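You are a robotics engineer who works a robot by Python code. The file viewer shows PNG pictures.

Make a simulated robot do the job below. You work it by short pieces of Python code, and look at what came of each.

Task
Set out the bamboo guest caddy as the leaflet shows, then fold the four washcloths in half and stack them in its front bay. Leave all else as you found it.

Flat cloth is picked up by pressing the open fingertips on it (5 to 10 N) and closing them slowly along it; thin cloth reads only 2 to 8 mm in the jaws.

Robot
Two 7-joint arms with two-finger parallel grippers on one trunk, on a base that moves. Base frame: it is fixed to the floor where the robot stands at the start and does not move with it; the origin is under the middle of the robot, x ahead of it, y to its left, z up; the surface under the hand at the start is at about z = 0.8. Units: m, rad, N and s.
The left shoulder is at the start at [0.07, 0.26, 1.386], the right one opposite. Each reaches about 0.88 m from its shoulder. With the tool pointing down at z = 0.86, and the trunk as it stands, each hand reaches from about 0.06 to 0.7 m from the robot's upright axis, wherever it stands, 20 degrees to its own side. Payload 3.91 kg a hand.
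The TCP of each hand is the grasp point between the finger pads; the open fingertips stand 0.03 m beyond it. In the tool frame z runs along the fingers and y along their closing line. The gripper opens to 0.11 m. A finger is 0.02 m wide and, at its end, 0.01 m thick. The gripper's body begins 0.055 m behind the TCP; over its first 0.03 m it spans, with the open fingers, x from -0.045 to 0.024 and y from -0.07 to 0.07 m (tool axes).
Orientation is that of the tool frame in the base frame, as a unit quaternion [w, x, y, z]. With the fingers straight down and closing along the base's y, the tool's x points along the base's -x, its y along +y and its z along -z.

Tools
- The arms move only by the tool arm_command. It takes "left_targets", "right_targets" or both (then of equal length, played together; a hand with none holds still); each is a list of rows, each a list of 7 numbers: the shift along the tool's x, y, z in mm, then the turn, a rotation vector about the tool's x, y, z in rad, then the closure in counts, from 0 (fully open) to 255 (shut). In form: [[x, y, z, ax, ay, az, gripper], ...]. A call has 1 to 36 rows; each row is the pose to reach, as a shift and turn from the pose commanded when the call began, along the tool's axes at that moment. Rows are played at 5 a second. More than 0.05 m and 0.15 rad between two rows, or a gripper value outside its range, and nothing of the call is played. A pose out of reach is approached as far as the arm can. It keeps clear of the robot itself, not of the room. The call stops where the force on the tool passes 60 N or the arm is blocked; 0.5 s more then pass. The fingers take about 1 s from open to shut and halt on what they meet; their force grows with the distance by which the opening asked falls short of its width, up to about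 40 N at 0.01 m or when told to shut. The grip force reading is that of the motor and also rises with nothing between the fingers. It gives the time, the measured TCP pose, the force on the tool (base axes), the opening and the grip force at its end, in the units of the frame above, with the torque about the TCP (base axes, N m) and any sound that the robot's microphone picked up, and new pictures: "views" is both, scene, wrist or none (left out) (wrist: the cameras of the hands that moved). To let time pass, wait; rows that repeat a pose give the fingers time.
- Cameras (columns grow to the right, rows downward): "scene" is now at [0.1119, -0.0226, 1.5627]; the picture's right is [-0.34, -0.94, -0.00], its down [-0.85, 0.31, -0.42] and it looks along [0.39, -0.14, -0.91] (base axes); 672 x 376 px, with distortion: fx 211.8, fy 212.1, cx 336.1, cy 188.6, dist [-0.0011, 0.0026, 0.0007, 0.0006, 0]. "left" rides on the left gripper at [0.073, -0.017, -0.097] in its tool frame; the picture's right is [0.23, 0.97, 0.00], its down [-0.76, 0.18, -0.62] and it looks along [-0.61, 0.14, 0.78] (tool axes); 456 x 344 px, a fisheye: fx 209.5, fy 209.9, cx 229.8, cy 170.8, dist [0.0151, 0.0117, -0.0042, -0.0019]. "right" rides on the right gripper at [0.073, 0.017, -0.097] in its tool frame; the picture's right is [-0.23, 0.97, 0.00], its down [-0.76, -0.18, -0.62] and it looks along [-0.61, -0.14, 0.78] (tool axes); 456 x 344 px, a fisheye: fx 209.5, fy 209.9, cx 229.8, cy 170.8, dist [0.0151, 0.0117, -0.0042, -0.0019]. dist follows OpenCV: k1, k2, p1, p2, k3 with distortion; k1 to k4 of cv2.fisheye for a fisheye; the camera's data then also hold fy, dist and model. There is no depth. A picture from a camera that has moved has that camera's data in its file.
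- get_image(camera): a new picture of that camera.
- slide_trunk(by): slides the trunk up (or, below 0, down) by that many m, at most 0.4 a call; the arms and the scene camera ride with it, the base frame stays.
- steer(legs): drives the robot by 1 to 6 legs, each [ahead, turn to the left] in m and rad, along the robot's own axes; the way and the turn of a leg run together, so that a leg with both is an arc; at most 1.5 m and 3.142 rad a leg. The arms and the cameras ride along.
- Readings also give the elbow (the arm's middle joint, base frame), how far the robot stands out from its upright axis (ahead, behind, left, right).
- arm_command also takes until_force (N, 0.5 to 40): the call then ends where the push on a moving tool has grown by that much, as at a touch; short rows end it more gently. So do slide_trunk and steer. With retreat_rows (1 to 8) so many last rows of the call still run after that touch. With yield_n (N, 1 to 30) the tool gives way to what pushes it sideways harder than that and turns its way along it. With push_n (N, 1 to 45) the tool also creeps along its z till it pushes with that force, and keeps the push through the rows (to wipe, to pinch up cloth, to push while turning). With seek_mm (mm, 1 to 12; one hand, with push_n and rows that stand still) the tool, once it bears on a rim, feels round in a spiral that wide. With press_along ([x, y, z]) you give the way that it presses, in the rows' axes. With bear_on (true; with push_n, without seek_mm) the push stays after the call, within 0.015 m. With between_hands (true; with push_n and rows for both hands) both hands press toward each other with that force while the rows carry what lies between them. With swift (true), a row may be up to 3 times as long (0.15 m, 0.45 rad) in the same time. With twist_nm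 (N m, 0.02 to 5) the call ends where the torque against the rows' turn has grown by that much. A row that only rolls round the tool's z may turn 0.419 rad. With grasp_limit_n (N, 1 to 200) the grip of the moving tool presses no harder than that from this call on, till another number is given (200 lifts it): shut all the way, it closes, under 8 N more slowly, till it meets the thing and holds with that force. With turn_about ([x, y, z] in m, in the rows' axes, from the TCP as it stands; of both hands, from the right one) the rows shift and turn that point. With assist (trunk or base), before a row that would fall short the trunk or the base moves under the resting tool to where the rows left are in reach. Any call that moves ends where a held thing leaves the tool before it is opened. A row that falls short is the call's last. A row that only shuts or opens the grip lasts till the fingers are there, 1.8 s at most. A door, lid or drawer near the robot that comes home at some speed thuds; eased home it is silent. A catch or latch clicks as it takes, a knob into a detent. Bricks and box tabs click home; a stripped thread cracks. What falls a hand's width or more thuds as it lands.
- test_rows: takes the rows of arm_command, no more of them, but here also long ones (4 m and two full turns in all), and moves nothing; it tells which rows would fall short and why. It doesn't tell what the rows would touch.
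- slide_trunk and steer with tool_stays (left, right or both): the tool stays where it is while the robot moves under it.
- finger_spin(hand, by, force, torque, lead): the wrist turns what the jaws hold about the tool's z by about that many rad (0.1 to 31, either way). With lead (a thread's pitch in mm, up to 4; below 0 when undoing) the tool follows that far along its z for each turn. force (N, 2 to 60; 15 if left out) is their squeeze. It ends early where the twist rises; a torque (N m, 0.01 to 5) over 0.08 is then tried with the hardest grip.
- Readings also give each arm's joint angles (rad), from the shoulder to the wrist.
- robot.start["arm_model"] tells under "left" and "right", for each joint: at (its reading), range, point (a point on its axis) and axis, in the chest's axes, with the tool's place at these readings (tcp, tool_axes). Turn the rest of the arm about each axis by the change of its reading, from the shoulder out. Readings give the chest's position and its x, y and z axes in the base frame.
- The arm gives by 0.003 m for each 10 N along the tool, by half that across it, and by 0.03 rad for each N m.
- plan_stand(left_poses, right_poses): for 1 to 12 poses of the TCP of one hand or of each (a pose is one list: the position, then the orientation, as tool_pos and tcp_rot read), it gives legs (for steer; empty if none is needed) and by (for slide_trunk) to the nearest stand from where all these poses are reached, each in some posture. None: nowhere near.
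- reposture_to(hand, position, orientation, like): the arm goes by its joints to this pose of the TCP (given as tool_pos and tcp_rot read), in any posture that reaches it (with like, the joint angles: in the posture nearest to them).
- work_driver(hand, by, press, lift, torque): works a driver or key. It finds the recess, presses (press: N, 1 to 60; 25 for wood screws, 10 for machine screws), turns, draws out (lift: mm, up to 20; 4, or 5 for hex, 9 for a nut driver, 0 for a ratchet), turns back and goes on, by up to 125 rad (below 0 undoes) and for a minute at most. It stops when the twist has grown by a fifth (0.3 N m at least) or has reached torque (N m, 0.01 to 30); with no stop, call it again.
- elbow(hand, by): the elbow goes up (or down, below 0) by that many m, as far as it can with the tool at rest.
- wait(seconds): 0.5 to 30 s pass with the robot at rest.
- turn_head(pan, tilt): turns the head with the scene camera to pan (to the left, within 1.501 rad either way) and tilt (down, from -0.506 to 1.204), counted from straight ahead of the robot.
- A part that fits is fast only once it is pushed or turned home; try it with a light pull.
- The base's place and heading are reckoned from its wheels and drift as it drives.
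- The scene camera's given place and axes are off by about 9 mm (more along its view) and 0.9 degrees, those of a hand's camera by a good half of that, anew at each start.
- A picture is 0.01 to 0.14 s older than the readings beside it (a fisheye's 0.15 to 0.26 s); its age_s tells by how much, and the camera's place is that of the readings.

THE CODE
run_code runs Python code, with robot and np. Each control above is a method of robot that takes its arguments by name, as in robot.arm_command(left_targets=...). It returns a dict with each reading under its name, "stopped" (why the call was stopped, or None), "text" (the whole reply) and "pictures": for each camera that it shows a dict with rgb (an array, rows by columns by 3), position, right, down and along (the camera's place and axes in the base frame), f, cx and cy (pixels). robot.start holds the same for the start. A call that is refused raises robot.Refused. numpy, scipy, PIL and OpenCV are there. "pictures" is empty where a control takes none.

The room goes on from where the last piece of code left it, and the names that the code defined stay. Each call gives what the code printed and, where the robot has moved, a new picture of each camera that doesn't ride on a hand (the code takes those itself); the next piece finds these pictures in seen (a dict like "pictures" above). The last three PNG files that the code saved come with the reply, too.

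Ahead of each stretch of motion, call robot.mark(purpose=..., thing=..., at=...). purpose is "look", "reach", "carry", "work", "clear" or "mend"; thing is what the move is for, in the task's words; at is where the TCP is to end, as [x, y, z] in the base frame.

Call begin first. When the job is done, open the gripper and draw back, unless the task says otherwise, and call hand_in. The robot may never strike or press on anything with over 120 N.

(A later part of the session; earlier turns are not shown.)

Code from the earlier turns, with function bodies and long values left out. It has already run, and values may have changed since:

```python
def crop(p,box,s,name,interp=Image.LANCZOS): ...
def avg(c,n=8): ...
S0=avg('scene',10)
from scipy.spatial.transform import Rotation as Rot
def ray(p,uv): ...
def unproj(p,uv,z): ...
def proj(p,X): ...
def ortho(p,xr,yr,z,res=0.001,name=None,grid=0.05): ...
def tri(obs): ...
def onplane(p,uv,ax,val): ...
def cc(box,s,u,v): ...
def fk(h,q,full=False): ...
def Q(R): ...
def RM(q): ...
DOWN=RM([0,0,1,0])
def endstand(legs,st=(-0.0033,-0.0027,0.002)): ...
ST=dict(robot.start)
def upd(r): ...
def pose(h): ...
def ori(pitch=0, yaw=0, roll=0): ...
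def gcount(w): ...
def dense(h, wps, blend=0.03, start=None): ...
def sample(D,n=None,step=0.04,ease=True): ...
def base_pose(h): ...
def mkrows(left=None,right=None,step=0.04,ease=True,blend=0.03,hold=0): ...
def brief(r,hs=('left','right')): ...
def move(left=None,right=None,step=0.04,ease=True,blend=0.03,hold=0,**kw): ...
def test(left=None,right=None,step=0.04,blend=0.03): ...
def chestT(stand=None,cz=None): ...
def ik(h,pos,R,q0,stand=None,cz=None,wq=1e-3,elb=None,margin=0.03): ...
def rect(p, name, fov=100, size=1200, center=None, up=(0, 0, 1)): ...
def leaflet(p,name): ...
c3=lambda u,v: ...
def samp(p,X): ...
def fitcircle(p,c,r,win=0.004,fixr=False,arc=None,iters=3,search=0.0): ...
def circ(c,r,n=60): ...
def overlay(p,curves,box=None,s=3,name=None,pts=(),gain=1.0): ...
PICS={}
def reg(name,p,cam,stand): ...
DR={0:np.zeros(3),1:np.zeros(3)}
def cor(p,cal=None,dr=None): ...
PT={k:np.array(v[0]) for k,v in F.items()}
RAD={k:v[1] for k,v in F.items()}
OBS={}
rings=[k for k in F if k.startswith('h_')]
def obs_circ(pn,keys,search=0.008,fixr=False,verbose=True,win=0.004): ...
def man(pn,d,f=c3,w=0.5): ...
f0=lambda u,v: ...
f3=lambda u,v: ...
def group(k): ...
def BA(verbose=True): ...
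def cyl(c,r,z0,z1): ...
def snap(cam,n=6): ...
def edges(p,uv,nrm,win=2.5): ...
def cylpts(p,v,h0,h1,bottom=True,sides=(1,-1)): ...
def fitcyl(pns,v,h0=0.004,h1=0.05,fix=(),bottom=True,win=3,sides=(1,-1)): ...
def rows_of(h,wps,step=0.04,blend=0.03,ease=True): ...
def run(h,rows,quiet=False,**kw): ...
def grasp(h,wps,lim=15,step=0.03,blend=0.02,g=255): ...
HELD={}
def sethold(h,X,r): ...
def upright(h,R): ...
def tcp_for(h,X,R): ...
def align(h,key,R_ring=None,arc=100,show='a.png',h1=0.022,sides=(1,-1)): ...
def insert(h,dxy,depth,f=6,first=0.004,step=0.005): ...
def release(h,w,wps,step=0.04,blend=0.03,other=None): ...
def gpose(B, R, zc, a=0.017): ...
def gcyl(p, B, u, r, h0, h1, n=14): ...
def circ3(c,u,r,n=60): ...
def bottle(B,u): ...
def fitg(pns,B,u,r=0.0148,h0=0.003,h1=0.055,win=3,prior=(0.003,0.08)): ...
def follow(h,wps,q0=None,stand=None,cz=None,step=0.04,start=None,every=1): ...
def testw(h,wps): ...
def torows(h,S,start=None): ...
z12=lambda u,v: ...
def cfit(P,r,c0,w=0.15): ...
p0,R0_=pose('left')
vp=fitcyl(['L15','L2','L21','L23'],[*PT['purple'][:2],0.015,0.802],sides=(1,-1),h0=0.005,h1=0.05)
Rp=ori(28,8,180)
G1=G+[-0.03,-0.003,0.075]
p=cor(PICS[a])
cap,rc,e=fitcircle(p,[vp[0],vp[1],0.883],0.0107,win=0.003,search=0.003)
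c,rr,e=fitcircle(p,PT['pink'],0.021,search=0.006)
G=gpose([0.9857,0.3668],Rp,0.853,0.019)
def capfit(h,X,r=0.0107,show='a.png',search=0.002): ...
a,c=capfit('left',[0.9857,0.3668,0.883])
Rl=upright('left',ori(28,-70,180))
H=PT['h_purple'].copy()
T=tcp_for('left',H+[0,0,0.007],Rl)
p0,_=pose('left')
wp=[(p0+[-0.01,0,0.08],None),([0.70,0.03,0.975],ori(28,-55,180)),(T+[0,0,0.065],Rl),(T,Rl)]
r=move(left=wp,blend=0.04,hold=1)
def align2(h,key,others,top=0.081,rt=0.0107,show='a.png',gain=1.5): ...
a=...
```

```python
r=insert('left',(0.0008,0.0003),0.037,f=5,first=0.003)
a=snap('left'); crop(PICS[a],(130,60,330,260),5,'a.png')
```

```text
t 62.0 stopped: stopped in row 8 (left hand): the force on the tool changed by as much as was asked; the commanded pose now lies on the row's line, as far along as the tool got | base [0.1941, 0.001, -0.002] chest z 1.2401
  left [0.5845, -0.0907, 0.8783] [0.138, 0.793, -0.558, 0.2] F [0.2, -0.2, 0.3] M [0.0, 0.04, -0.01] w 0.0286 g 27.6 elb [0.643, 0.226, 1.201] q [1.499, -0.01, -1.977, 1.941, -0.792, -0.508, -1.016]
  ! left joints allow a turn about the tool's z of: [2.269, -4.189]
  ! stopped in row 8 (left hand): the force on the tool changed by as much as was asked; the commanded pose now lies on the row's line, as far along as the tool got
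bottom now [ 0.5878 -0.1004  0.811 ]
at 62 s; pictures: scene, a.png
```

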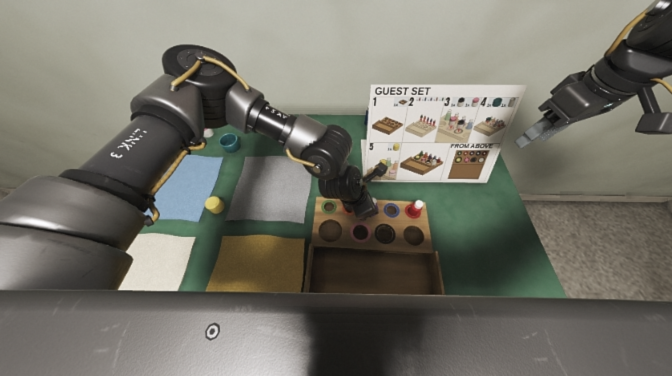

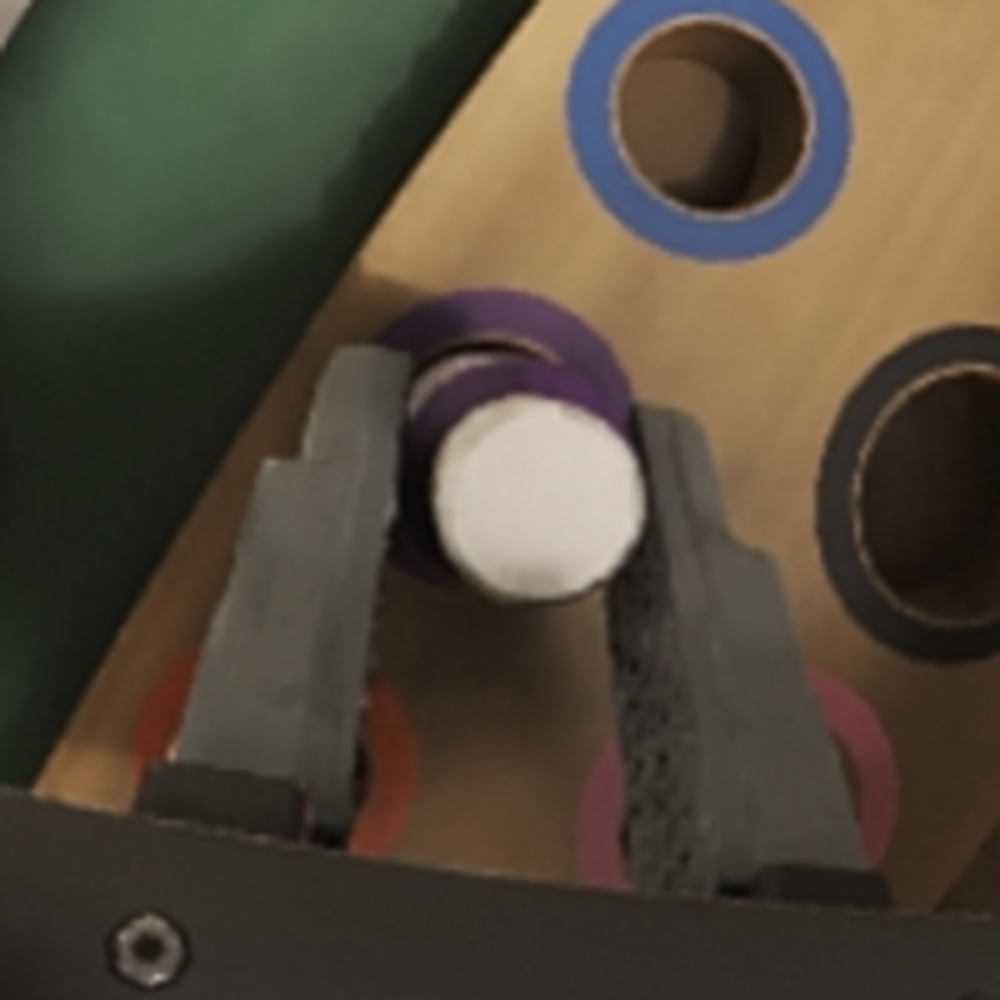

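```python
p0,R0_=pose('left')
robot.mark(purpose='clear',thing='the purple bottle',at=[0.66,0.2,1.0])
r=release('left',0.046,[(p0+[0,0.005,0.085],None),([0.66,0.2,1.0],ori(28,-25,180),gcount(0.07))])
BA(False)
for k in ['blue','green','white','pink','teal','black','candle','lf_TL','lf_TR']: print(k,PT[k].round(4))
def P7(pos,R): return [float(x) for x in pos]+[float(x) for x in Q(R)]
for ps in [[P7([0.98,-0.12,0.87],ori(12,0)),P7([0.974,-0.215,0.87],ori(12,0)),P7([0.955,-0.38,0.88],ori(8,0))],
           [P7([0.985,-0.12,0.87],ori(0,0)),P7([0.978,-0.215,0.87],ori(0,0)),P7([0.958,-0.38,0.88],ori(0,0))],
           [P7([1.02,-0.2,0.87],ori(0,0))],[P7([1.03,-0.05,0.87],ori(0,0))]]:
    r=robot.plan_stand(right_poses=ps); print(r['text'].replace('\n',' '),endstand(r['legs'],ST['robot x, y, heading']) if r.get('legs') is not None else None)
qR=np.array([1.6,0.3,-1.9,1.0,-1.1,0.1,2.2])
for th in [0.4,0.55]:
  for cz in [1.28,1.34]:
    print('--',th,cz)
    for name,pos,R in [('blue',[0.981,-0.12,0.87],ori(13,0)),('green',[0.974,-0.215,0.87],ori(13,0)),('white',[0.955,-0.38,0.885],ori(9,0)),('h_blue',[0.582,-0.165,0.878],ori(13,75)),('h_green',[0.592,0.027,0.878],ori(13,75)),('h_white',[0.508,-0.22,0.89],ori(9,90))]:
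        q,err,pts=ik('right',pos,R,qR,(0.194,0.001,th),cz,elb=cz)
        print(name,q.round(2),round(err,4),'elb',pts[3].round(3),'j5',pts[4].round(3),'j6',pts[5].round(3))
```

```text
t 65.7 stopped: None | base [0.1941, 0.001, -0.002] chest z 1.2391
  left [0.6598, 0.2001, 1.0009] [0.052, 0.947, -0.208, 0.237] F [0.3, -0.1, 0.0] M [0.01, 0.03, 0.0] w 0.0705 g 0.1 elb [0.57, 0.472, 1.322] q [1.88, 0.672, -2.007, 2.388, -1.056, -0.464, -0.382]
  ! left joints allow a turn about the tool's z of: [2.618, -3.316]
scene [ 4.4 -3.4 -3.5] [-0.25 -0.73 -0.57]
left [ 1.1 -4.1  3. ] [-0.08 -0.41  0.01]
right [ 2.3  1.6 -0.3] [0.25 0.07 0.2 ]
drift {0: [-4.3, -0.2, -2.7]} z [0.8064 0.8336]
L1 rms 0.62 [('orange', np.float64(1.6)), ('purple', np.float64(1.1)), ('blue', np.float64(1.3)), ('pink', np.float64(1.0))]
L0 rms 0.5 [('wht_FR', np.float64(1.0))]
blue [ 0.985  -0.1215  0.8831]
green [ 0.9777 -0.2154  0.8789]
white [ 0.9584 -0.379   0.8896]
pink [0.9257 0.5208 0.8452]
teal [0.8588 0.4072 0.8369]
black [ 0.6921 -0.0424  0.8442]
candle [0.6004 0.3865 0.8424]
lf_TL [ 0.8553 -0.088   1.0655]
lf_TR [ 0.8511 -0.5087  1.0671]
legs: [[0.0, 0.524]] by: -0.1 [0.194 0.001 0.522]
legs: [[0.0, 0.524]] by: -0.1 [0.194 0.001 0.522]
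legs: [[0.0, 0.524]] by: -0.1 [0.194 0.001 0.522]
legs: [[0.0, -1.571], [-0.075, 0.0], [0.0, 2.094]] by: -0.1 [0.194 0.076 0.521]
-- 0.4 1.28
blue [ 1.57  0.46 -2.44  0.95 -0.69  0.26  2.7 ] 0.0 elb [ 0.738 -0.212  1.256] j5 [ 0.904 -0.112  1.124] j6 [ 0.938 -0.12   1.055]
green [ 1.62  0.64 -2.52  1.07 -0.6   0.23  2.62] 0.0 elb [ 0.732 -0.283  1.27 ] j5 [ 0.899 -0.206  1.125] j6 [ 0.931 -0.215  1.055]
white [ 1.64  0.9  -2.54  0.98 -0.64  0.39  2.3 ] 0.0 elb [ 0.702 -0.376  1.272] j5 [ 0.894 -0.358  1.14 ] j6 [ 0.925 -0.38   1.073]
h_blue [ 1.62  0.95 -2.54  2.44 -0.56 -0.69  1.71] 0.0 elb [ 0.692 -0.395  1.266] j5 [ 0.616 -0.225  1.123] j6 [ 0.571 -0.206  1.063]
h_green [ 1.62  0.3  -2.32  2.21 -0.75 -0.54  2.36] 0.0 elb [ 0.734 -0.149  1.276] j5 [ 0.611 -0.009  1.134] j6 [ 0.581 -0.014  1.063]
h_white [ 1.54  1.2  -2.54  2.48 -0.6  -0.61  1.25] 0.0427 elb [ 0.636 -0.47   1.249] j5 [ 0.584 -0.288  1.112] j6 [ 0.537 -0.262  1.056]
-- 0.4 1.34
blue [ 1.43  0.38 -2.54  0.78 -0.55  0.33  2.75] 0.0 elb [ 0.731 -0.188  1.265] j5 [ 0.899 -0.111  1.122] j6 [ 0.938 -0.12   1.055]
green [ 1.46  0.58 -2.54  0.91 -0.5   0.27  2.64] 0.0 elb [ 0.731 -0.262  1.279] j5 [ 0.897 -0.205  1.124] j6 [ 0.931 -0.215  1.055]
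white [ 1.44  0.84 -2.48  0.82 -0.53  0.43  2.33] 0.0001 elb [ 0.705 -0.356  1.28 ] j5 [ 0.892 -0.356  1.139] j6 [ 0.925 -0.38   1.073]
h_blue [ 1.43  0.92 -2.54  2.28 -0.37 -0.7   1.53] 0.0 elb [ 0.692 -0.386  1.282] j5 [ 0.615 -0.234  1.12 ] j6 [ 0.571 -0.206  1.063]
h_green [ 1.54  0.22 -2.49  2.07 -0.52 -0.57  2.24] 0.0 elb [ 0.727 -0.125  1.305] j5 [ 0.616 -0.012  1.132] j6 [ 0.581 -0.014  1.063]
h_white [ 1.32  1.09 -2.54  2.43 -0.4  -0.84  1.16] 0.0 elb [ 0.652 -0.442  1.268] j5 [ 0.561 -0.28   1.125] j6 [ 0.508 -0.25   1.078]
-- 0.55 1.28
blue [ 1.61  0.73 -2.41  1.17 -0.71  0.11  2.69] 0.0 elb [ 0.766 -0.231  1.27 ] j5 [ 0.913 -0.116  1.128] j6 [ 0.938 -0.12   1.055]
green [ 1.65  0.92 -2.45  1.23 -0.67  0.1   2.55] 0.0 elb [ 0.75  -0.303  1.275] j5 [ 0.908 -0.211  1.129] j6 [ 0.931 -0.215  1.055]
white [ 1.71  1.17 -2.53  1.1  -0.68  0.3   2.23] 0.0 elb [ 0.71  -0.387  1.279] j5 [ 0.9   -0.362  1.144] j6 [ 0.925 -0.38   1.073]
h_blue [ 1.55  1.24 -2.54  2.48 -0.53 -0.73  1.56] 0.0076 elb [ 0.693 -0.411  1.252] j5 [ 0.624 -0.234  1.115] j6 [ 0.576 -0.208  1.059]
h_green [ 1.63  0.41 -2.43  2.33 -0.69 -0.66  2.43] 0.0 elb [ 0.762 -0.109  1.279] j5 [ 6.170e-01 -1.000e-03  1.131e+00] j6 [ 0.581 -0.014  1.063]
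h_white [ 1.41  1.53 -2.54  2.48 -0.46 -0.61  0.96] 0.0538 elb [ 0.612 -0.49   1.25 ] j5 [ 0.579 -0.312  1.101] j6 [ 0.538 -0.273  1.048]
-- 0.55 1.34
blue [ 1.49  0.64 -2.51  1.03 -0.54  0.17  2.76] 0.0001 elb [ 0.765 -0.203  1.289] j5 [ 0.909 -0.115  1.127] j6 [ 0.938 -0.12   1.055]
green [ 1.51  0.83 -2.54  1.11 -0.48  0.15  2.63] 0.0 elb [ 0.756 -0.273  1.297] j5 [ 0.904 -0.209  1.128] j6 [ 0.931 -0.215  1.055]
white [ 1.49  1.08 -2.54  0.98 -0.48  0.35  2.34] 0.0 elb [ 0.722 -0.362  1.299] j5 [ 0.895 -0.361  1.142] j6 [ 0.925 -0.38   1.073]
h_blue [ 1.33  1.15 -2.54  2.34 -0.25 -0.77  1.38] 0.0 elb [ 0.702 -0.389  1.275] j5 [ 0.616 -0.242  1.115] j6 [ 0.571 -0.206  1.063]
h_green [ 1.52  0.37 -2.54  2.18 -0.5  -0.7   2.28] 0.0 elb [ 0.757 -0.099  1.296] j5 [ 0.622 -0.007  1.128] j6 [ 0.581 -0.014  1.063]
h_white [ 1.14  1.31 -2.54  2.46 -0.12 -0.88  0.87] 0.0 elb [ 0.658 -0.443  1.269] j5 [ 0.554 -0.295  1.12 ] j6 [ 0.508 -0.25   1.078]
at 66 s; pictures: scene
```

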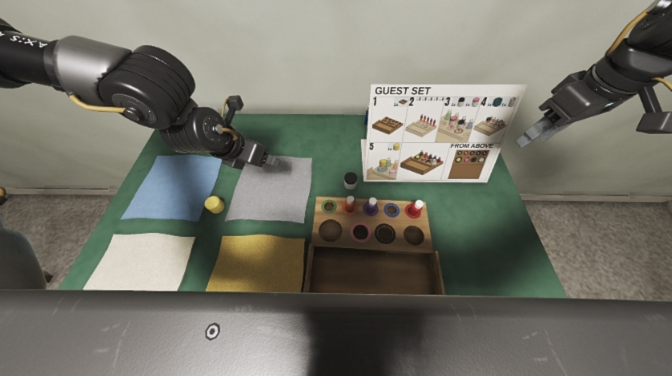

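```python
b=snap('scene'); p=cor(PICS[b])
def box(c,R,lo,hi):
    V=np.array([[x,y,z] for x in(lo[0],hi[0]) for y in(lo[1],hi[1]) for z in(lo[2],hi[2])])@R.T+c
    return [V[[i,j]] for i,j in[(0,1),(2,3),(4,5),(6,7),(0,2),(1,3),(4,6),(5,7),(0,4),(1,5),(2,6),(3,7)]]
def model(h,tp,R,q,chest=None):
    c,Rc=chest or chestT(); _,_,pts,axs=fk(h,q,True); pts=pts@Rc.T+c; axs=axs@Rc.T
    sg=-1 if h=='left' else 1
    cv=box(tp,R,[-0.045,-0.06,-0.125],[0.024,0.06,-0.055])+box(tp+R@[0.073,0.017*sg,-0.097],R@Rot.from_euler('y',-38,degrees=True).as_matrix(),[-0.015,-0.015,-0.03],[0.015,0.015,0.0])
    cv+=[circ3(pts[5]+axs[5]*s*0.045,axs[5],0.04) for s in(1,-1)]+[circ3(pts[4]+axs[4]*s*0.04,axs[4],0.045) for s in(1,-1)]
    return cv
overlay(p,model('left',*pose('left'),ST['left_joint angles']),(60,30,300,190),5.5,'a.png',gain=1.4)
overlay(p,model('right',*pose('right'),ST['right_joint angles']),(490,0,672,170),6,'b.png',gain=1.4)
overlay(cor(S0),model('right',np.array([0.5635,-0.3286,1.0301]),DOWN,robot.start['right_joint angles'],(np.array([0,0,1.386]),np.eye(3))),(340,0,470,130),8,'c.png',gain=1.4);
```

```text
at 66 s; pictures: a.png, b.png, c.png
```

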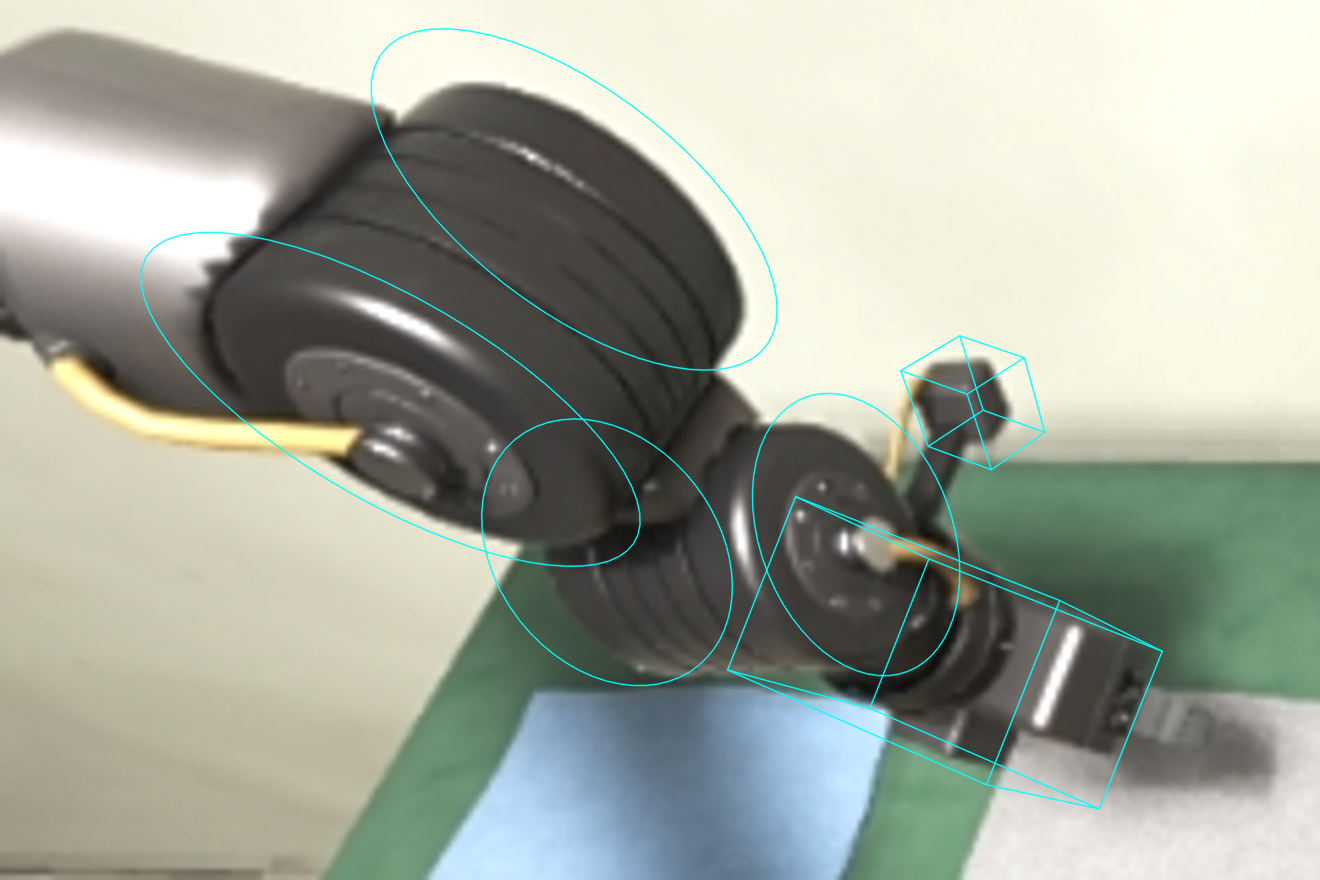

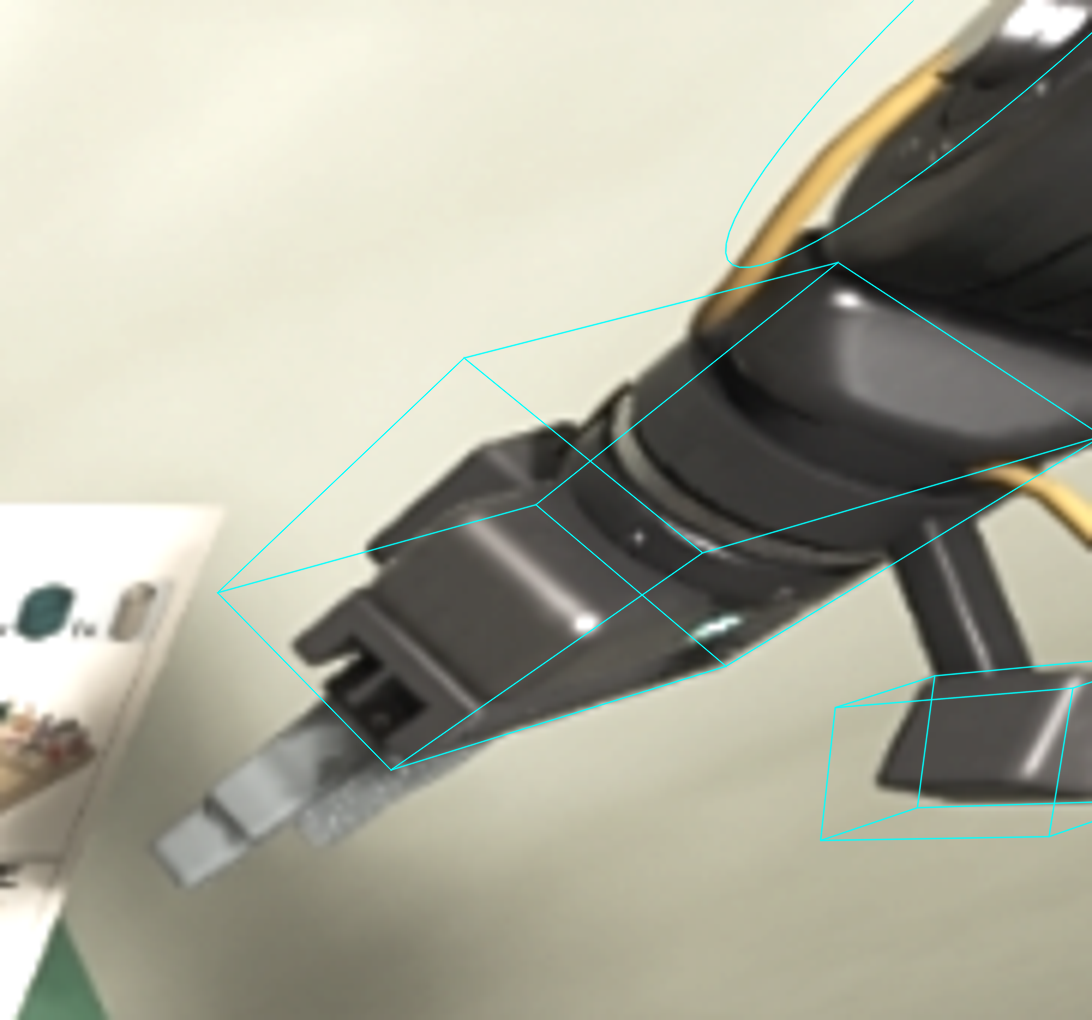

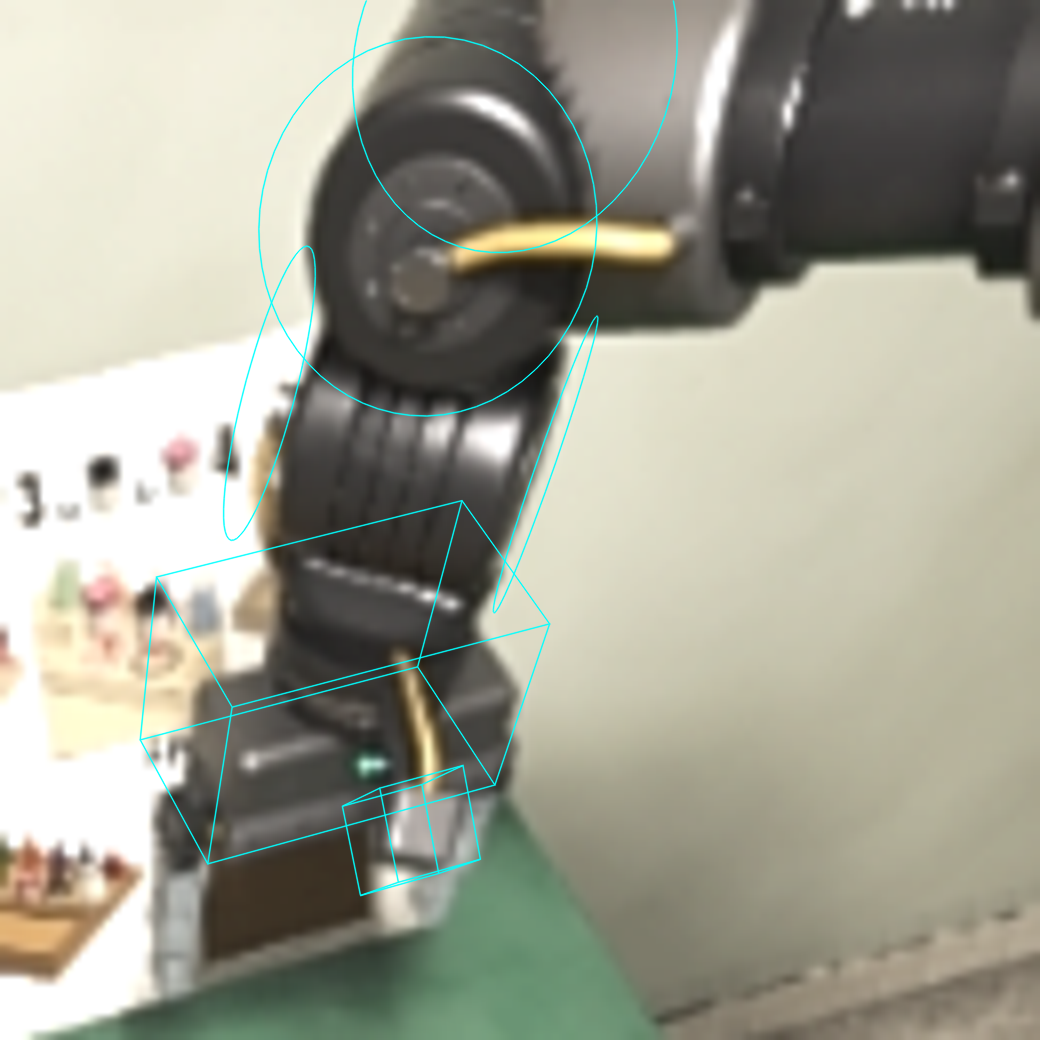

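```python
robot.mark(purpose='reach',thing='the blue bottle',at=[0.98,-0.12,0.87])
r=upd(robot.slide_trunk(by=0.10))
r=upd(robot.steer(legs=[[0.0,0.5]])); brief(r)
DR[1]=np.zeros(3); CUR=2; DR[2]=np.zeros(3)
Rb=ori(8,-5)
wp=[([0.90,-0.135,1.19],ori(8,15),gcount(0.06)),([0.965,-0.13,1.12],Rb,gcount(0.06))]
testw('right',wp+[([0.983,-0.12,0.87],Rb)])
s=snap('scene'); a=snap('right'); print(s,a)
ks=[k for k in PT]
overlay(cor(PICS[s]),[circ(PT[k],RAD[k]) for k in rings],(300,60,672,376),3.5,'a.png',pts=[PT[k] for k in ks])
overlay(cor(PICS[a]),[circ(PT[k],RAD[k]) for k in rings],None,3,'b.png',pts=[PT[k] for k in ks]);
```

```text
t 70.0 stopped: None | base [0.1955, -0.0033, 0.502] chest z 1.3413
  left [0.5041, 0.3994, 1.1008] [-0.009, 0.969, 0.036, 0.243] F [0.4, 0.0, 0.0] M [0.0, 0.05, 0.01] w 0.0705 g 0.0 elb [0.295, 0.594, 1.424] q [1.88, 0.667, -2.018, 2.386, -1.045, -0.473, -0.384]
  right [0.7692, -0.1404, 1.2199] [0.04, -0.415, 0.909, 0.019] F [0.0, 0.0, -0.3] M [0.0, 0.0, 0.0] w 0.046 g 0.0 elb [0.673, -0.384, 1.497] q [2.419, 1.007, -2.218, 2.129, -1.361, 0.354, 2.253]
every row is in reach
S32 R33
at 70 s; pictures: scene, a.png, b.png
```

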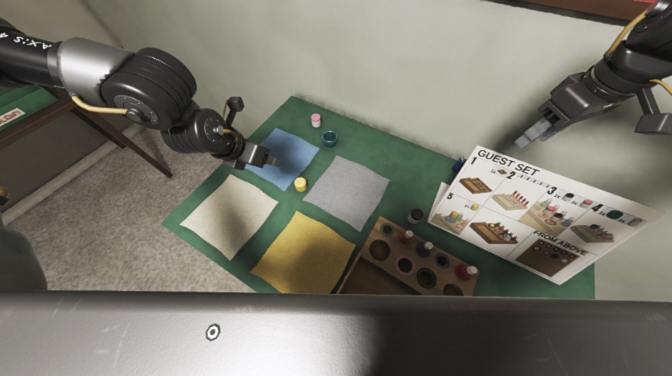

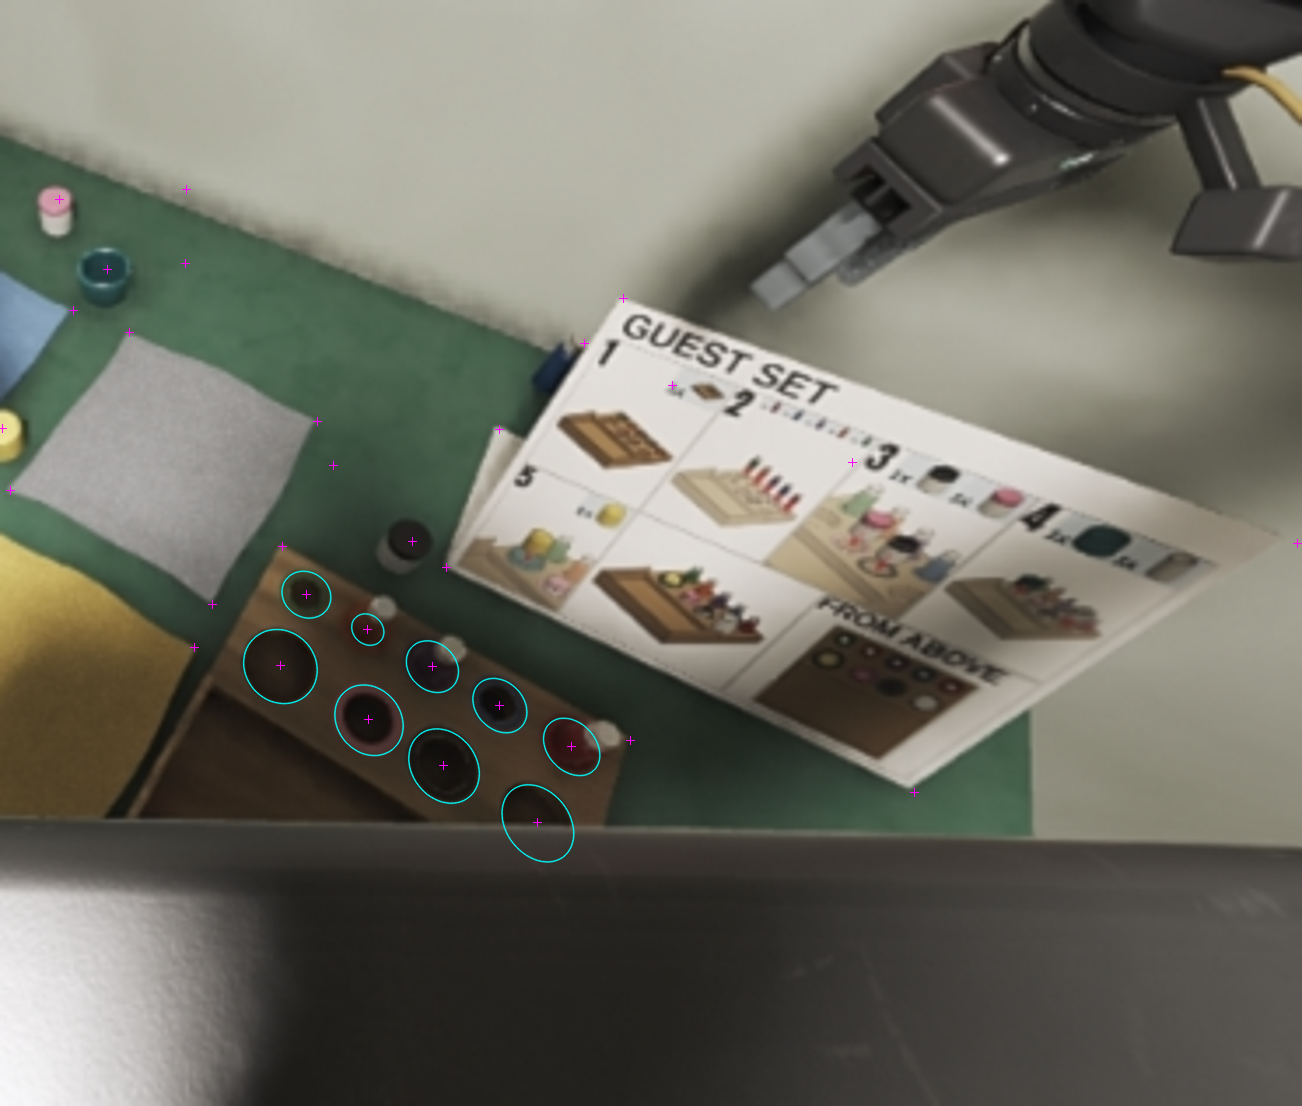

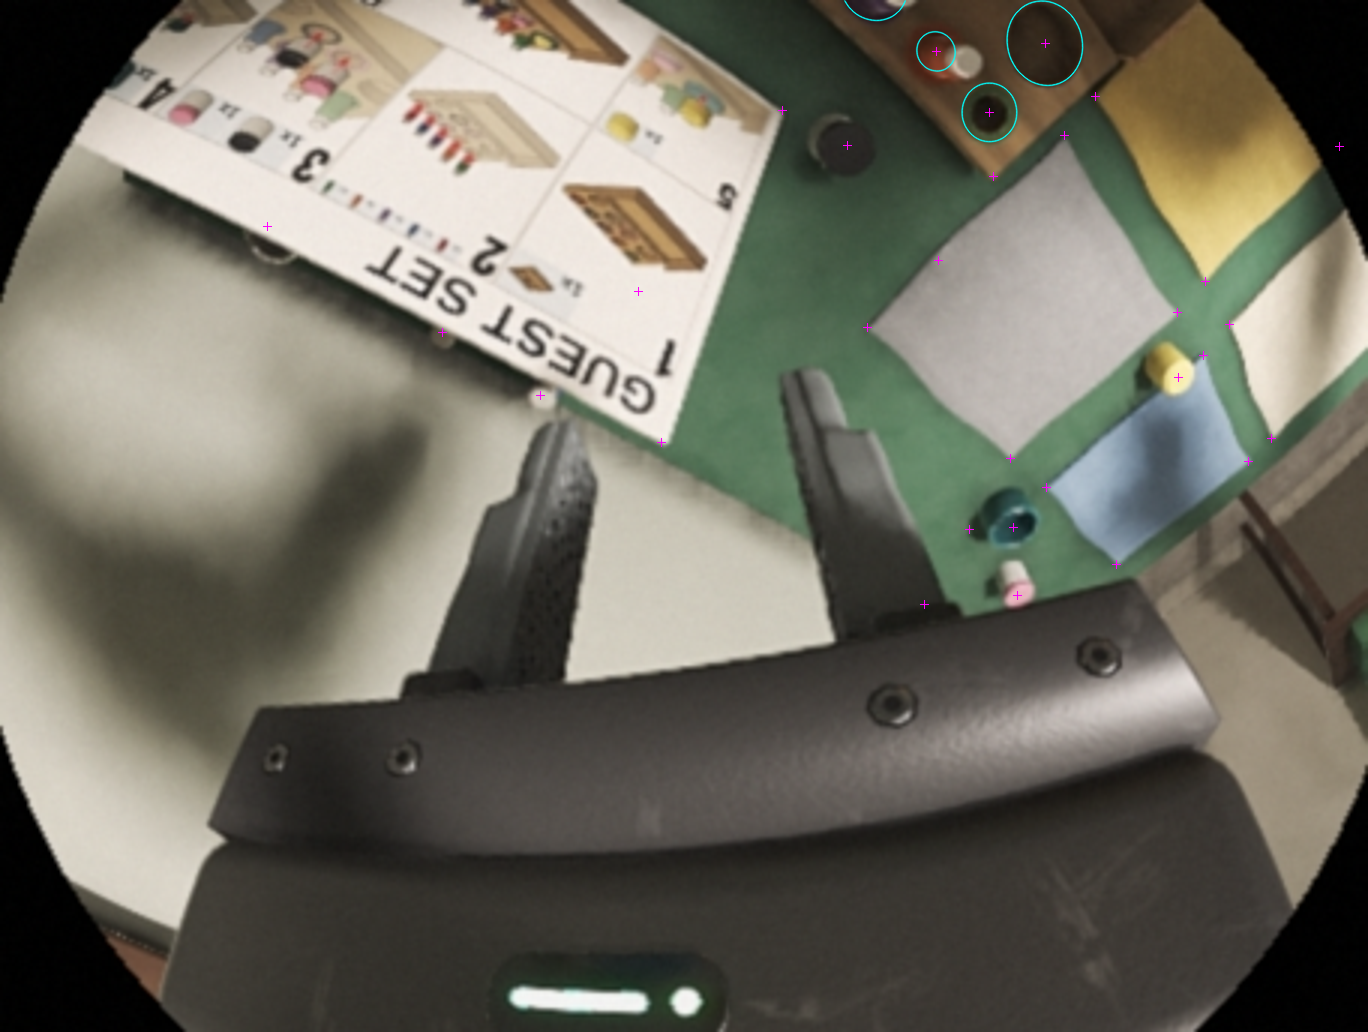

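```python
man('R33',{'grey_FR':(868,327),'grey_NR':(1064,136),'grey_NL':(1177,314),'grey_FL':(1011,459),'yel_FR':(1095,97),'yel_FL':(1205,283),'wht_FR':(1229,325),'blue_FR':(1047,488),'blue_FL':(1118,565),'lf_TL':(668,444),'lf_BL':(783,112),'cad_BL':(994,178),'blue':(543,398),'black':(847,147)},w=0.6)
f32=lambda u,v:cc((300,60),3.5,u,v)
man('S32',{'grey_FL':(130,331),'grey_FR':(315,419),'grey_NL':(8,489),'grey_NR':(209,602),'yel_FR':(194,645),'blue_FR':(71,309),'lf_TL':(620,297),'lf_TR':(1283,535),'lf_BL':(446,566),'lf_BR':(910,789),'lf_back':(496,427),'cad_BL':(279,544)},f32,0.6)
obs_circ('S32',['h_green','h_blue','h_pink','h_teal'],search=0.004); obs_circ('R33',['h_green','h_teal'],search=0.004)
BA(False)
for k in ['blue','green','white','lf_TL','lf_TR','h_blue','h_green']: print(k,PT[k].round(4))
def handpts(h,tp,R,q,w=0.06):
    c,Rc=chestT(); _,_,pts,axs=fk(h,q,True); pts=pts@Rc.T+c; axs=axs@Rc.T; sg=-1 if h=='left' else 1
    def bx(c,R,lo,hi,n=4): return np.stack(np.meshgrid(*[np.linspace(a,b,n) for a,b in zip(lo,hi)]),-1).reshape(-1,3)@R.T+c
    D={'finger':bx(tp,R,[-0.012,-w/2-0.02,-0.055],[0.012,w/2+0.02,0.03]),'body':bx(tp,R,[-0.045,-0.06,-0.10],[0.024,0.06,-0.055]),
       'cam':bx(tp+R@[0.073,0.017*sg,-0.097],R@Rot.from_euler('y',-38,degrees=True).as_matrix(),[-0.013,-0.013,-0.028],[0.013,0.013,0.0]),
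       'j6':np.concatenate([circ3(pts[5]+axs[5]*s*0.04,axs[5],0.037,16) for s in(1,0,-1)]),'j5':np.concatenate([circ3(pts[4]+axs[4]*s*0.04,axs[4],0.038,16) for s in(1,0,-1)])}
    u=pts[3]-pts[4]; L=np.linalg.norm(u);u/=L
    D['fore']=np.concatenate([circ3(pts[4]+u*t,u,0.042 if t<0.15 else 0.06,16) for t in np.linspace(0,L,12)])
    return D
def lfdist(X):
    B=np.array([PT['lf_BL'][0]+0.002,0.802]);T=np.array([PT['lf_TL'][0],PT['lf_TL'][2]]);d=T-B
    t=np.clip(((X[:,[0,2]]-B)@d)/(d@d),0,1); e=np.linalg.norm(X[:,[0,2]]-B-t[:,None]*d,axis=1)
    dy=np.maximum(0,np.maximum(X[:,1]-PT['lf_TL'][1],PT['lf_TR'][1]-X[:,1])); return np.hypot(e,dy)
def clearance(h,wps,q0=None,start=None,w=0.06):
    S=sample(dense(h,wps,0.03,start),None,0.02,False); q=np.array(ST[h+'_joint angles']) if q0 is None else q0; best={};wall={}
    for i in range(len(S[0])):
        R=S[1][i].as_matrix(); q,err,pts=ik(h,S[0][i],R,q)
        if err>0.002: print('ik',i,err)
        for k,X in handpts(h,S[0][i],R,q,w).items():
            best[k]=min(best.get(k,9),round(lfdist(X).min(),3)); wall[k]=min(wall.get(k,9),round(1.048-X[:,0].max(),3))
    print('leaflet',{k:float(v) for k,v in best.items()},'wall',{k:float(v) for k,v in wall.items()},'q',q.round(2)); return q
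Rb=ori(5,0); G=gpose(PT['blue'],Rb,0.852,0.018); print(G)
wp=[([0.90,-0.135,1.19],ori(5,15),gcount(0.055)),([G[0],G[1],1.12],Rb,gcount(0.055)),(G+[0,0,0.075],Rb)]
clearance('right',wp+[(G,Rb)]); test(right=wp+[(G,Rb)])
```

```text
S32 h_green [0.3 1.8 0. ] 23.9 0.11
S32 h_blue [1.4 1.4 0. ] 23.8 0.18
S32 h_pink [1.1 1.1 0. ] 30.3 0.13
S32 h_teal [0.1 1.1 0. ] 33.7 0.14
R33 h_green [1.2 1.1 0. ] 23.8 0.09
R33 h_teal [1.2 0.8 0. ] 33.7 0.1
scene [ 4.4 -4.  -3.4] [-0.3  -0.73 -0.56]
left [ 1.1 -4.2  3.4] [-0.09 -0.42  0.02]
right [2.1 1.3 0.1] [0.24 0.11 0.22]
drift {0: [-3.5, 0.1, 1.3], 1: [0.9, 0.3, 3.8]} z [0.8061 0.8333]
L1 rms 0.63 [('orange', np.float64(1.7)), ('purple', np.float64(1.1)), ('blue', np.float64(1.3)), ('pink', np.float64(1.0))]
L0 rms 0.53 [('wht_FR', np.float64(1.1))]
R1 rms 0.51 [('lf_TL', np.float64(1.0))]
R2 rms 1.11 [('lf_TR', np.float64(2.1))]
blue [ 0.9862 -0.118   0.8827]
green [ 0.9795 -0.212   0.8787]
white [ 0.9607 -0.3756  0.8899]
lf_TL [ 0.8543 -0.0851  1.066 ]
lf_TR [ 0.8558 -0.5044  1.0654]
h_blue [ 0.5866 -0.1631  0.8333]
h_green [0.5953 0.0284 0.8333]
[ 0.98465327 -0.11797611  0.8699315 ]
leaflet {'finger': 0.09, 'body': 0.098, 'cam': 0.021, 'j6': 0.061, 'j5': 0.048, 'fore': 0.055} wall {'finger': 0.049, 'body': 0.023, 'cam': 0.135, 'j6': 0.027, 'j5': 0.053, 'fore': 0.081} q [ 1.36  0.5  -2.33  0.65 -0.77  0.43  2.53]
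16 rows: every row is in reach
at 70 s; pictures: scene
```

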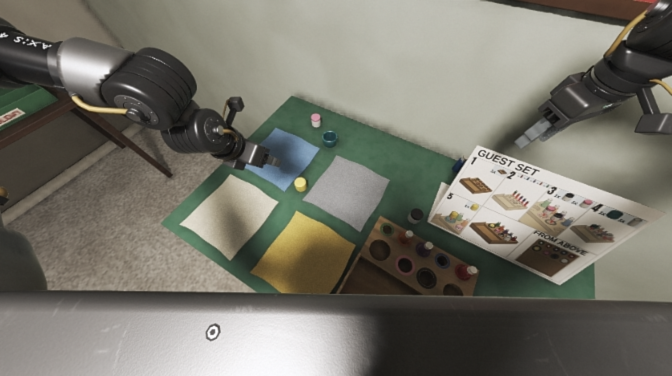

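```python
robot.mark(purpose='reach',thing='the blue bottle',at=list(G))
r=move(right=wp,step=0.035,blend=0.04)
a=snap('right'); print(a)
vb=fitcyl([a],[*PT['blue'][:2],0.015,0.802],fix=(3,))
c,rc,e=fitcircle(cor(PICS[a]),PT['blue'],0.0107,search=0.003,win=0.002); print(c,rc)
vg=fitcyl([a],[*PT['green'][:2],0.015,0.802],fix=(3,))
c2,rc,e=fitcircle(cor(PICS[a]),[*PT['green'][:2],0.883],0.0107,search=0.004,win=0.002); print(c2,rc)
U=np.array([0,0,1.])
overlay(cor(PICS[a]),bottle(np.r_[vb[:2],0.802],U)+bottle(np.r_[vg[:2],0.802],U),(0,0,456,344),3,'a.png',gain=1.6)
clearance('right',[(G,Rb)])
```

```text
t 73.5 stopped: None | base [0.1955, -0.0033, 0.502] chest z 1.3423
  right [0.9845, -0.1182, 0.9449] [0.043, 0.002, 0.999, 0.001] F [0.0, 0.0, -0.2] M [-0.01, 0.0, 0.0] w 0.0559 g 0.0 elb [0.76, -0.21, 1.303] q [1.499, 0.616, -2.124, 0.838, -1.007, 0.274, 2.424]
  ! right joints allow a turn about the tool's z of: [1.047, -5.585]
R34
['R34'] cyl [ 0.9864 -0.1168  0.0146  0.802 ] res 0.1
[ 0.98732094 -0.11633397  0.88272327] 0.010232147836035875
['R34'] cyl [ 0.9771 -0.2105  0.0142  0.802 ] res 0.28
[ 0.9773603  -0.21233662  0.883     ] 0.010685257762028135
leaflet {'finger': 0.141, 'body': 0.106, 'cam': 0.037, 'j6': 0.06, 'j5': 0.053, 'fore': 0.056} wall {'finger': 0.049, 'body': 0.023, 'cam': 0.135, 'j6': 0.026, 'j5': 0.048, 'fore': 0.078} q [ 1.32  0.49 -2.18  0.57 -0.87  0.38  2.4 ]
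at 74 s; pictures: scene, a.png
```

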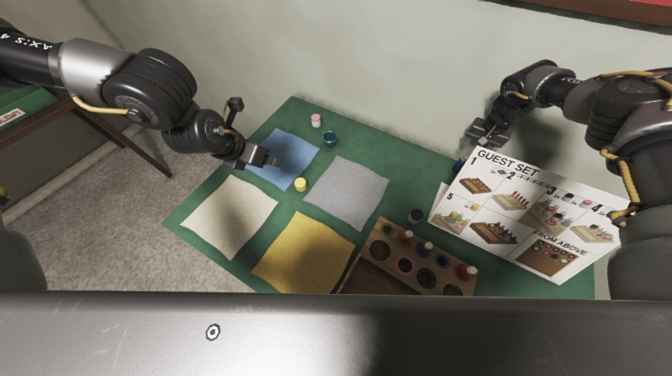

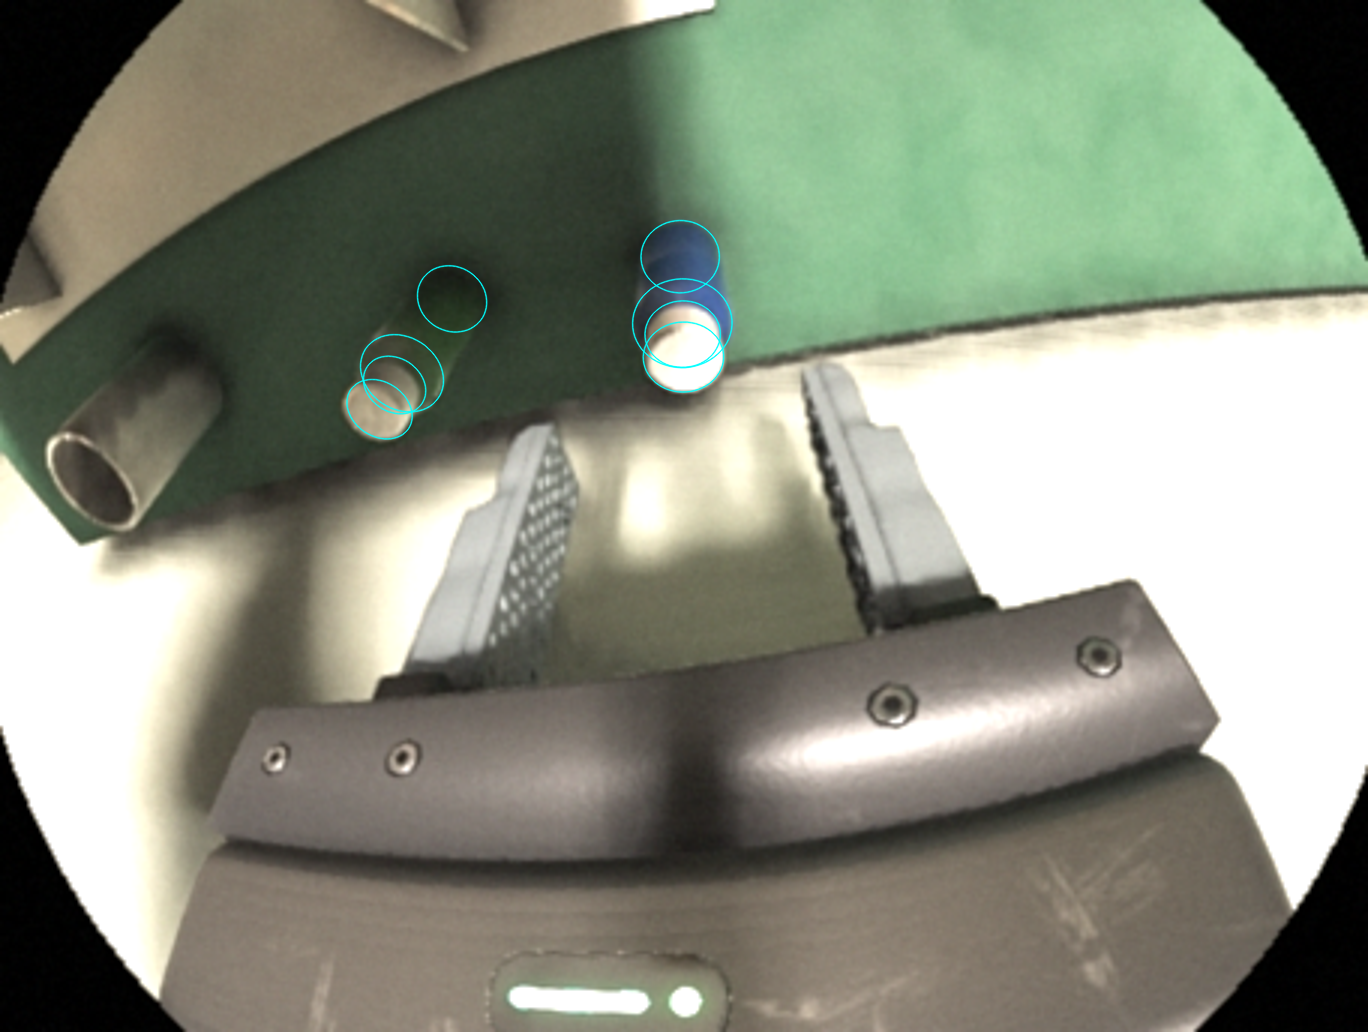

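```python
man('R34',{'white':(92,480),'lf_back':(714,10)},w=0.7); OBS[('R34','blue')]=(proj(cor(PICS['R34']),c),1.0); OBS[('R34','green')]=(proj(cor(PICS['R34']),c2),1.0)
G=gpose([0.9868,-0.1166],Rb,0.852,0.018)
r=grasp('right',[(G+[0,0,0.04],Rb,gcount(0.05)),(G,Rb,gcount(0.046))],lim=30)
a=snap('right'); v=fitcyl([a],[0.9868,-0.1166,0.015,0.802],h0=0.002,h1=0.022,fix=(3,))
c,rc,e=fitcircle(cor(PICS[a]),[v[0],v[1],0.883],0.0107,win=0.002); print(c,rc)
overlay(cor(PICS[a]),bottle(np.r_[v[:2],0.802],U),(130,50,330,260),5,'a.png',gain=1.5)
sethold('right',np.r_[v[:2],0.802],0.015)
Rr=upright('right',ori(5,80)); T=tcp_for('right',PT['h_blue']+[0,0,0.007],Rr); p0,_=pose('right')
wp=[([p0[0],p0[1],1.17],None),([0.78,-0.14,1.17],ori(5,35)),(T+[0,0,0.09],Rr),(T,Rr)]
clearance('right',wp); test(right=wp,step=0.04)
```

```text
t 75.6 stopped: None | base [0.1955, -0.0033, 0.502] chest z 1.3423
  right [0.9853, -0.1163, 0.8706] [0.045, -0.003, 0.999, -0.002] F [-0.1, -0.6, 1.1] M [-0.01, -0.03, -0.01] w 0.0289 g 19.6 elb [0.747, -0.17, 1.238] q [1.314, 0.489, -2.147, 0.553, -0.894, 0.363, 2.365]
  ! right joints allow a turn about the tool's z of: [0.873, -5.585]
['R35'] cyl [ 0.987  -0.1166  0.0149  0.802 ] res 0.09
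[ 0.98779746 -0.11569116  0.883     ] 0.010485623275640435
in tool [ 4.4 -0.  68.5] [-0.09  -0.004 -0.996]
ik 32 0.005476478064922021
ik 33 0.015005739195121293
ik 34 0.023550118397345315
ik 35 0.031029395691651578
ik 36 0.03735823502763686
ik 37 0.03983323844238092
ik 38 0.03468336690260536
ik 39 0.022332059457274428
ik 40 0.006535462986171362
leaflet {'finger': 0.073, 'body': 0.098, 'cam': 0.021, 'j6': 0.061, 'j5': 0.071, 'fore': 0.077} wall {'finger': 0.048, 'body': 0.022, 'cam': 0.135, 'j6': 0.026, 'j5': 0.041, 'fore': 0.072} q [ 1.51  0.95 -2.51  2.4  -0.68 -0.72  1.78]
23 rows: right hand would fall short: row 18, 19, 20, 21 (row 18: joint 3, 4 at its end (1 is at the shoulder); short by 0.031 m and 0.087 rad; another posture of the arm reaches the last pose; with assist the robot looks for a place from which the rows are in reach)
at 76 s; pictures: scene, a.png
```

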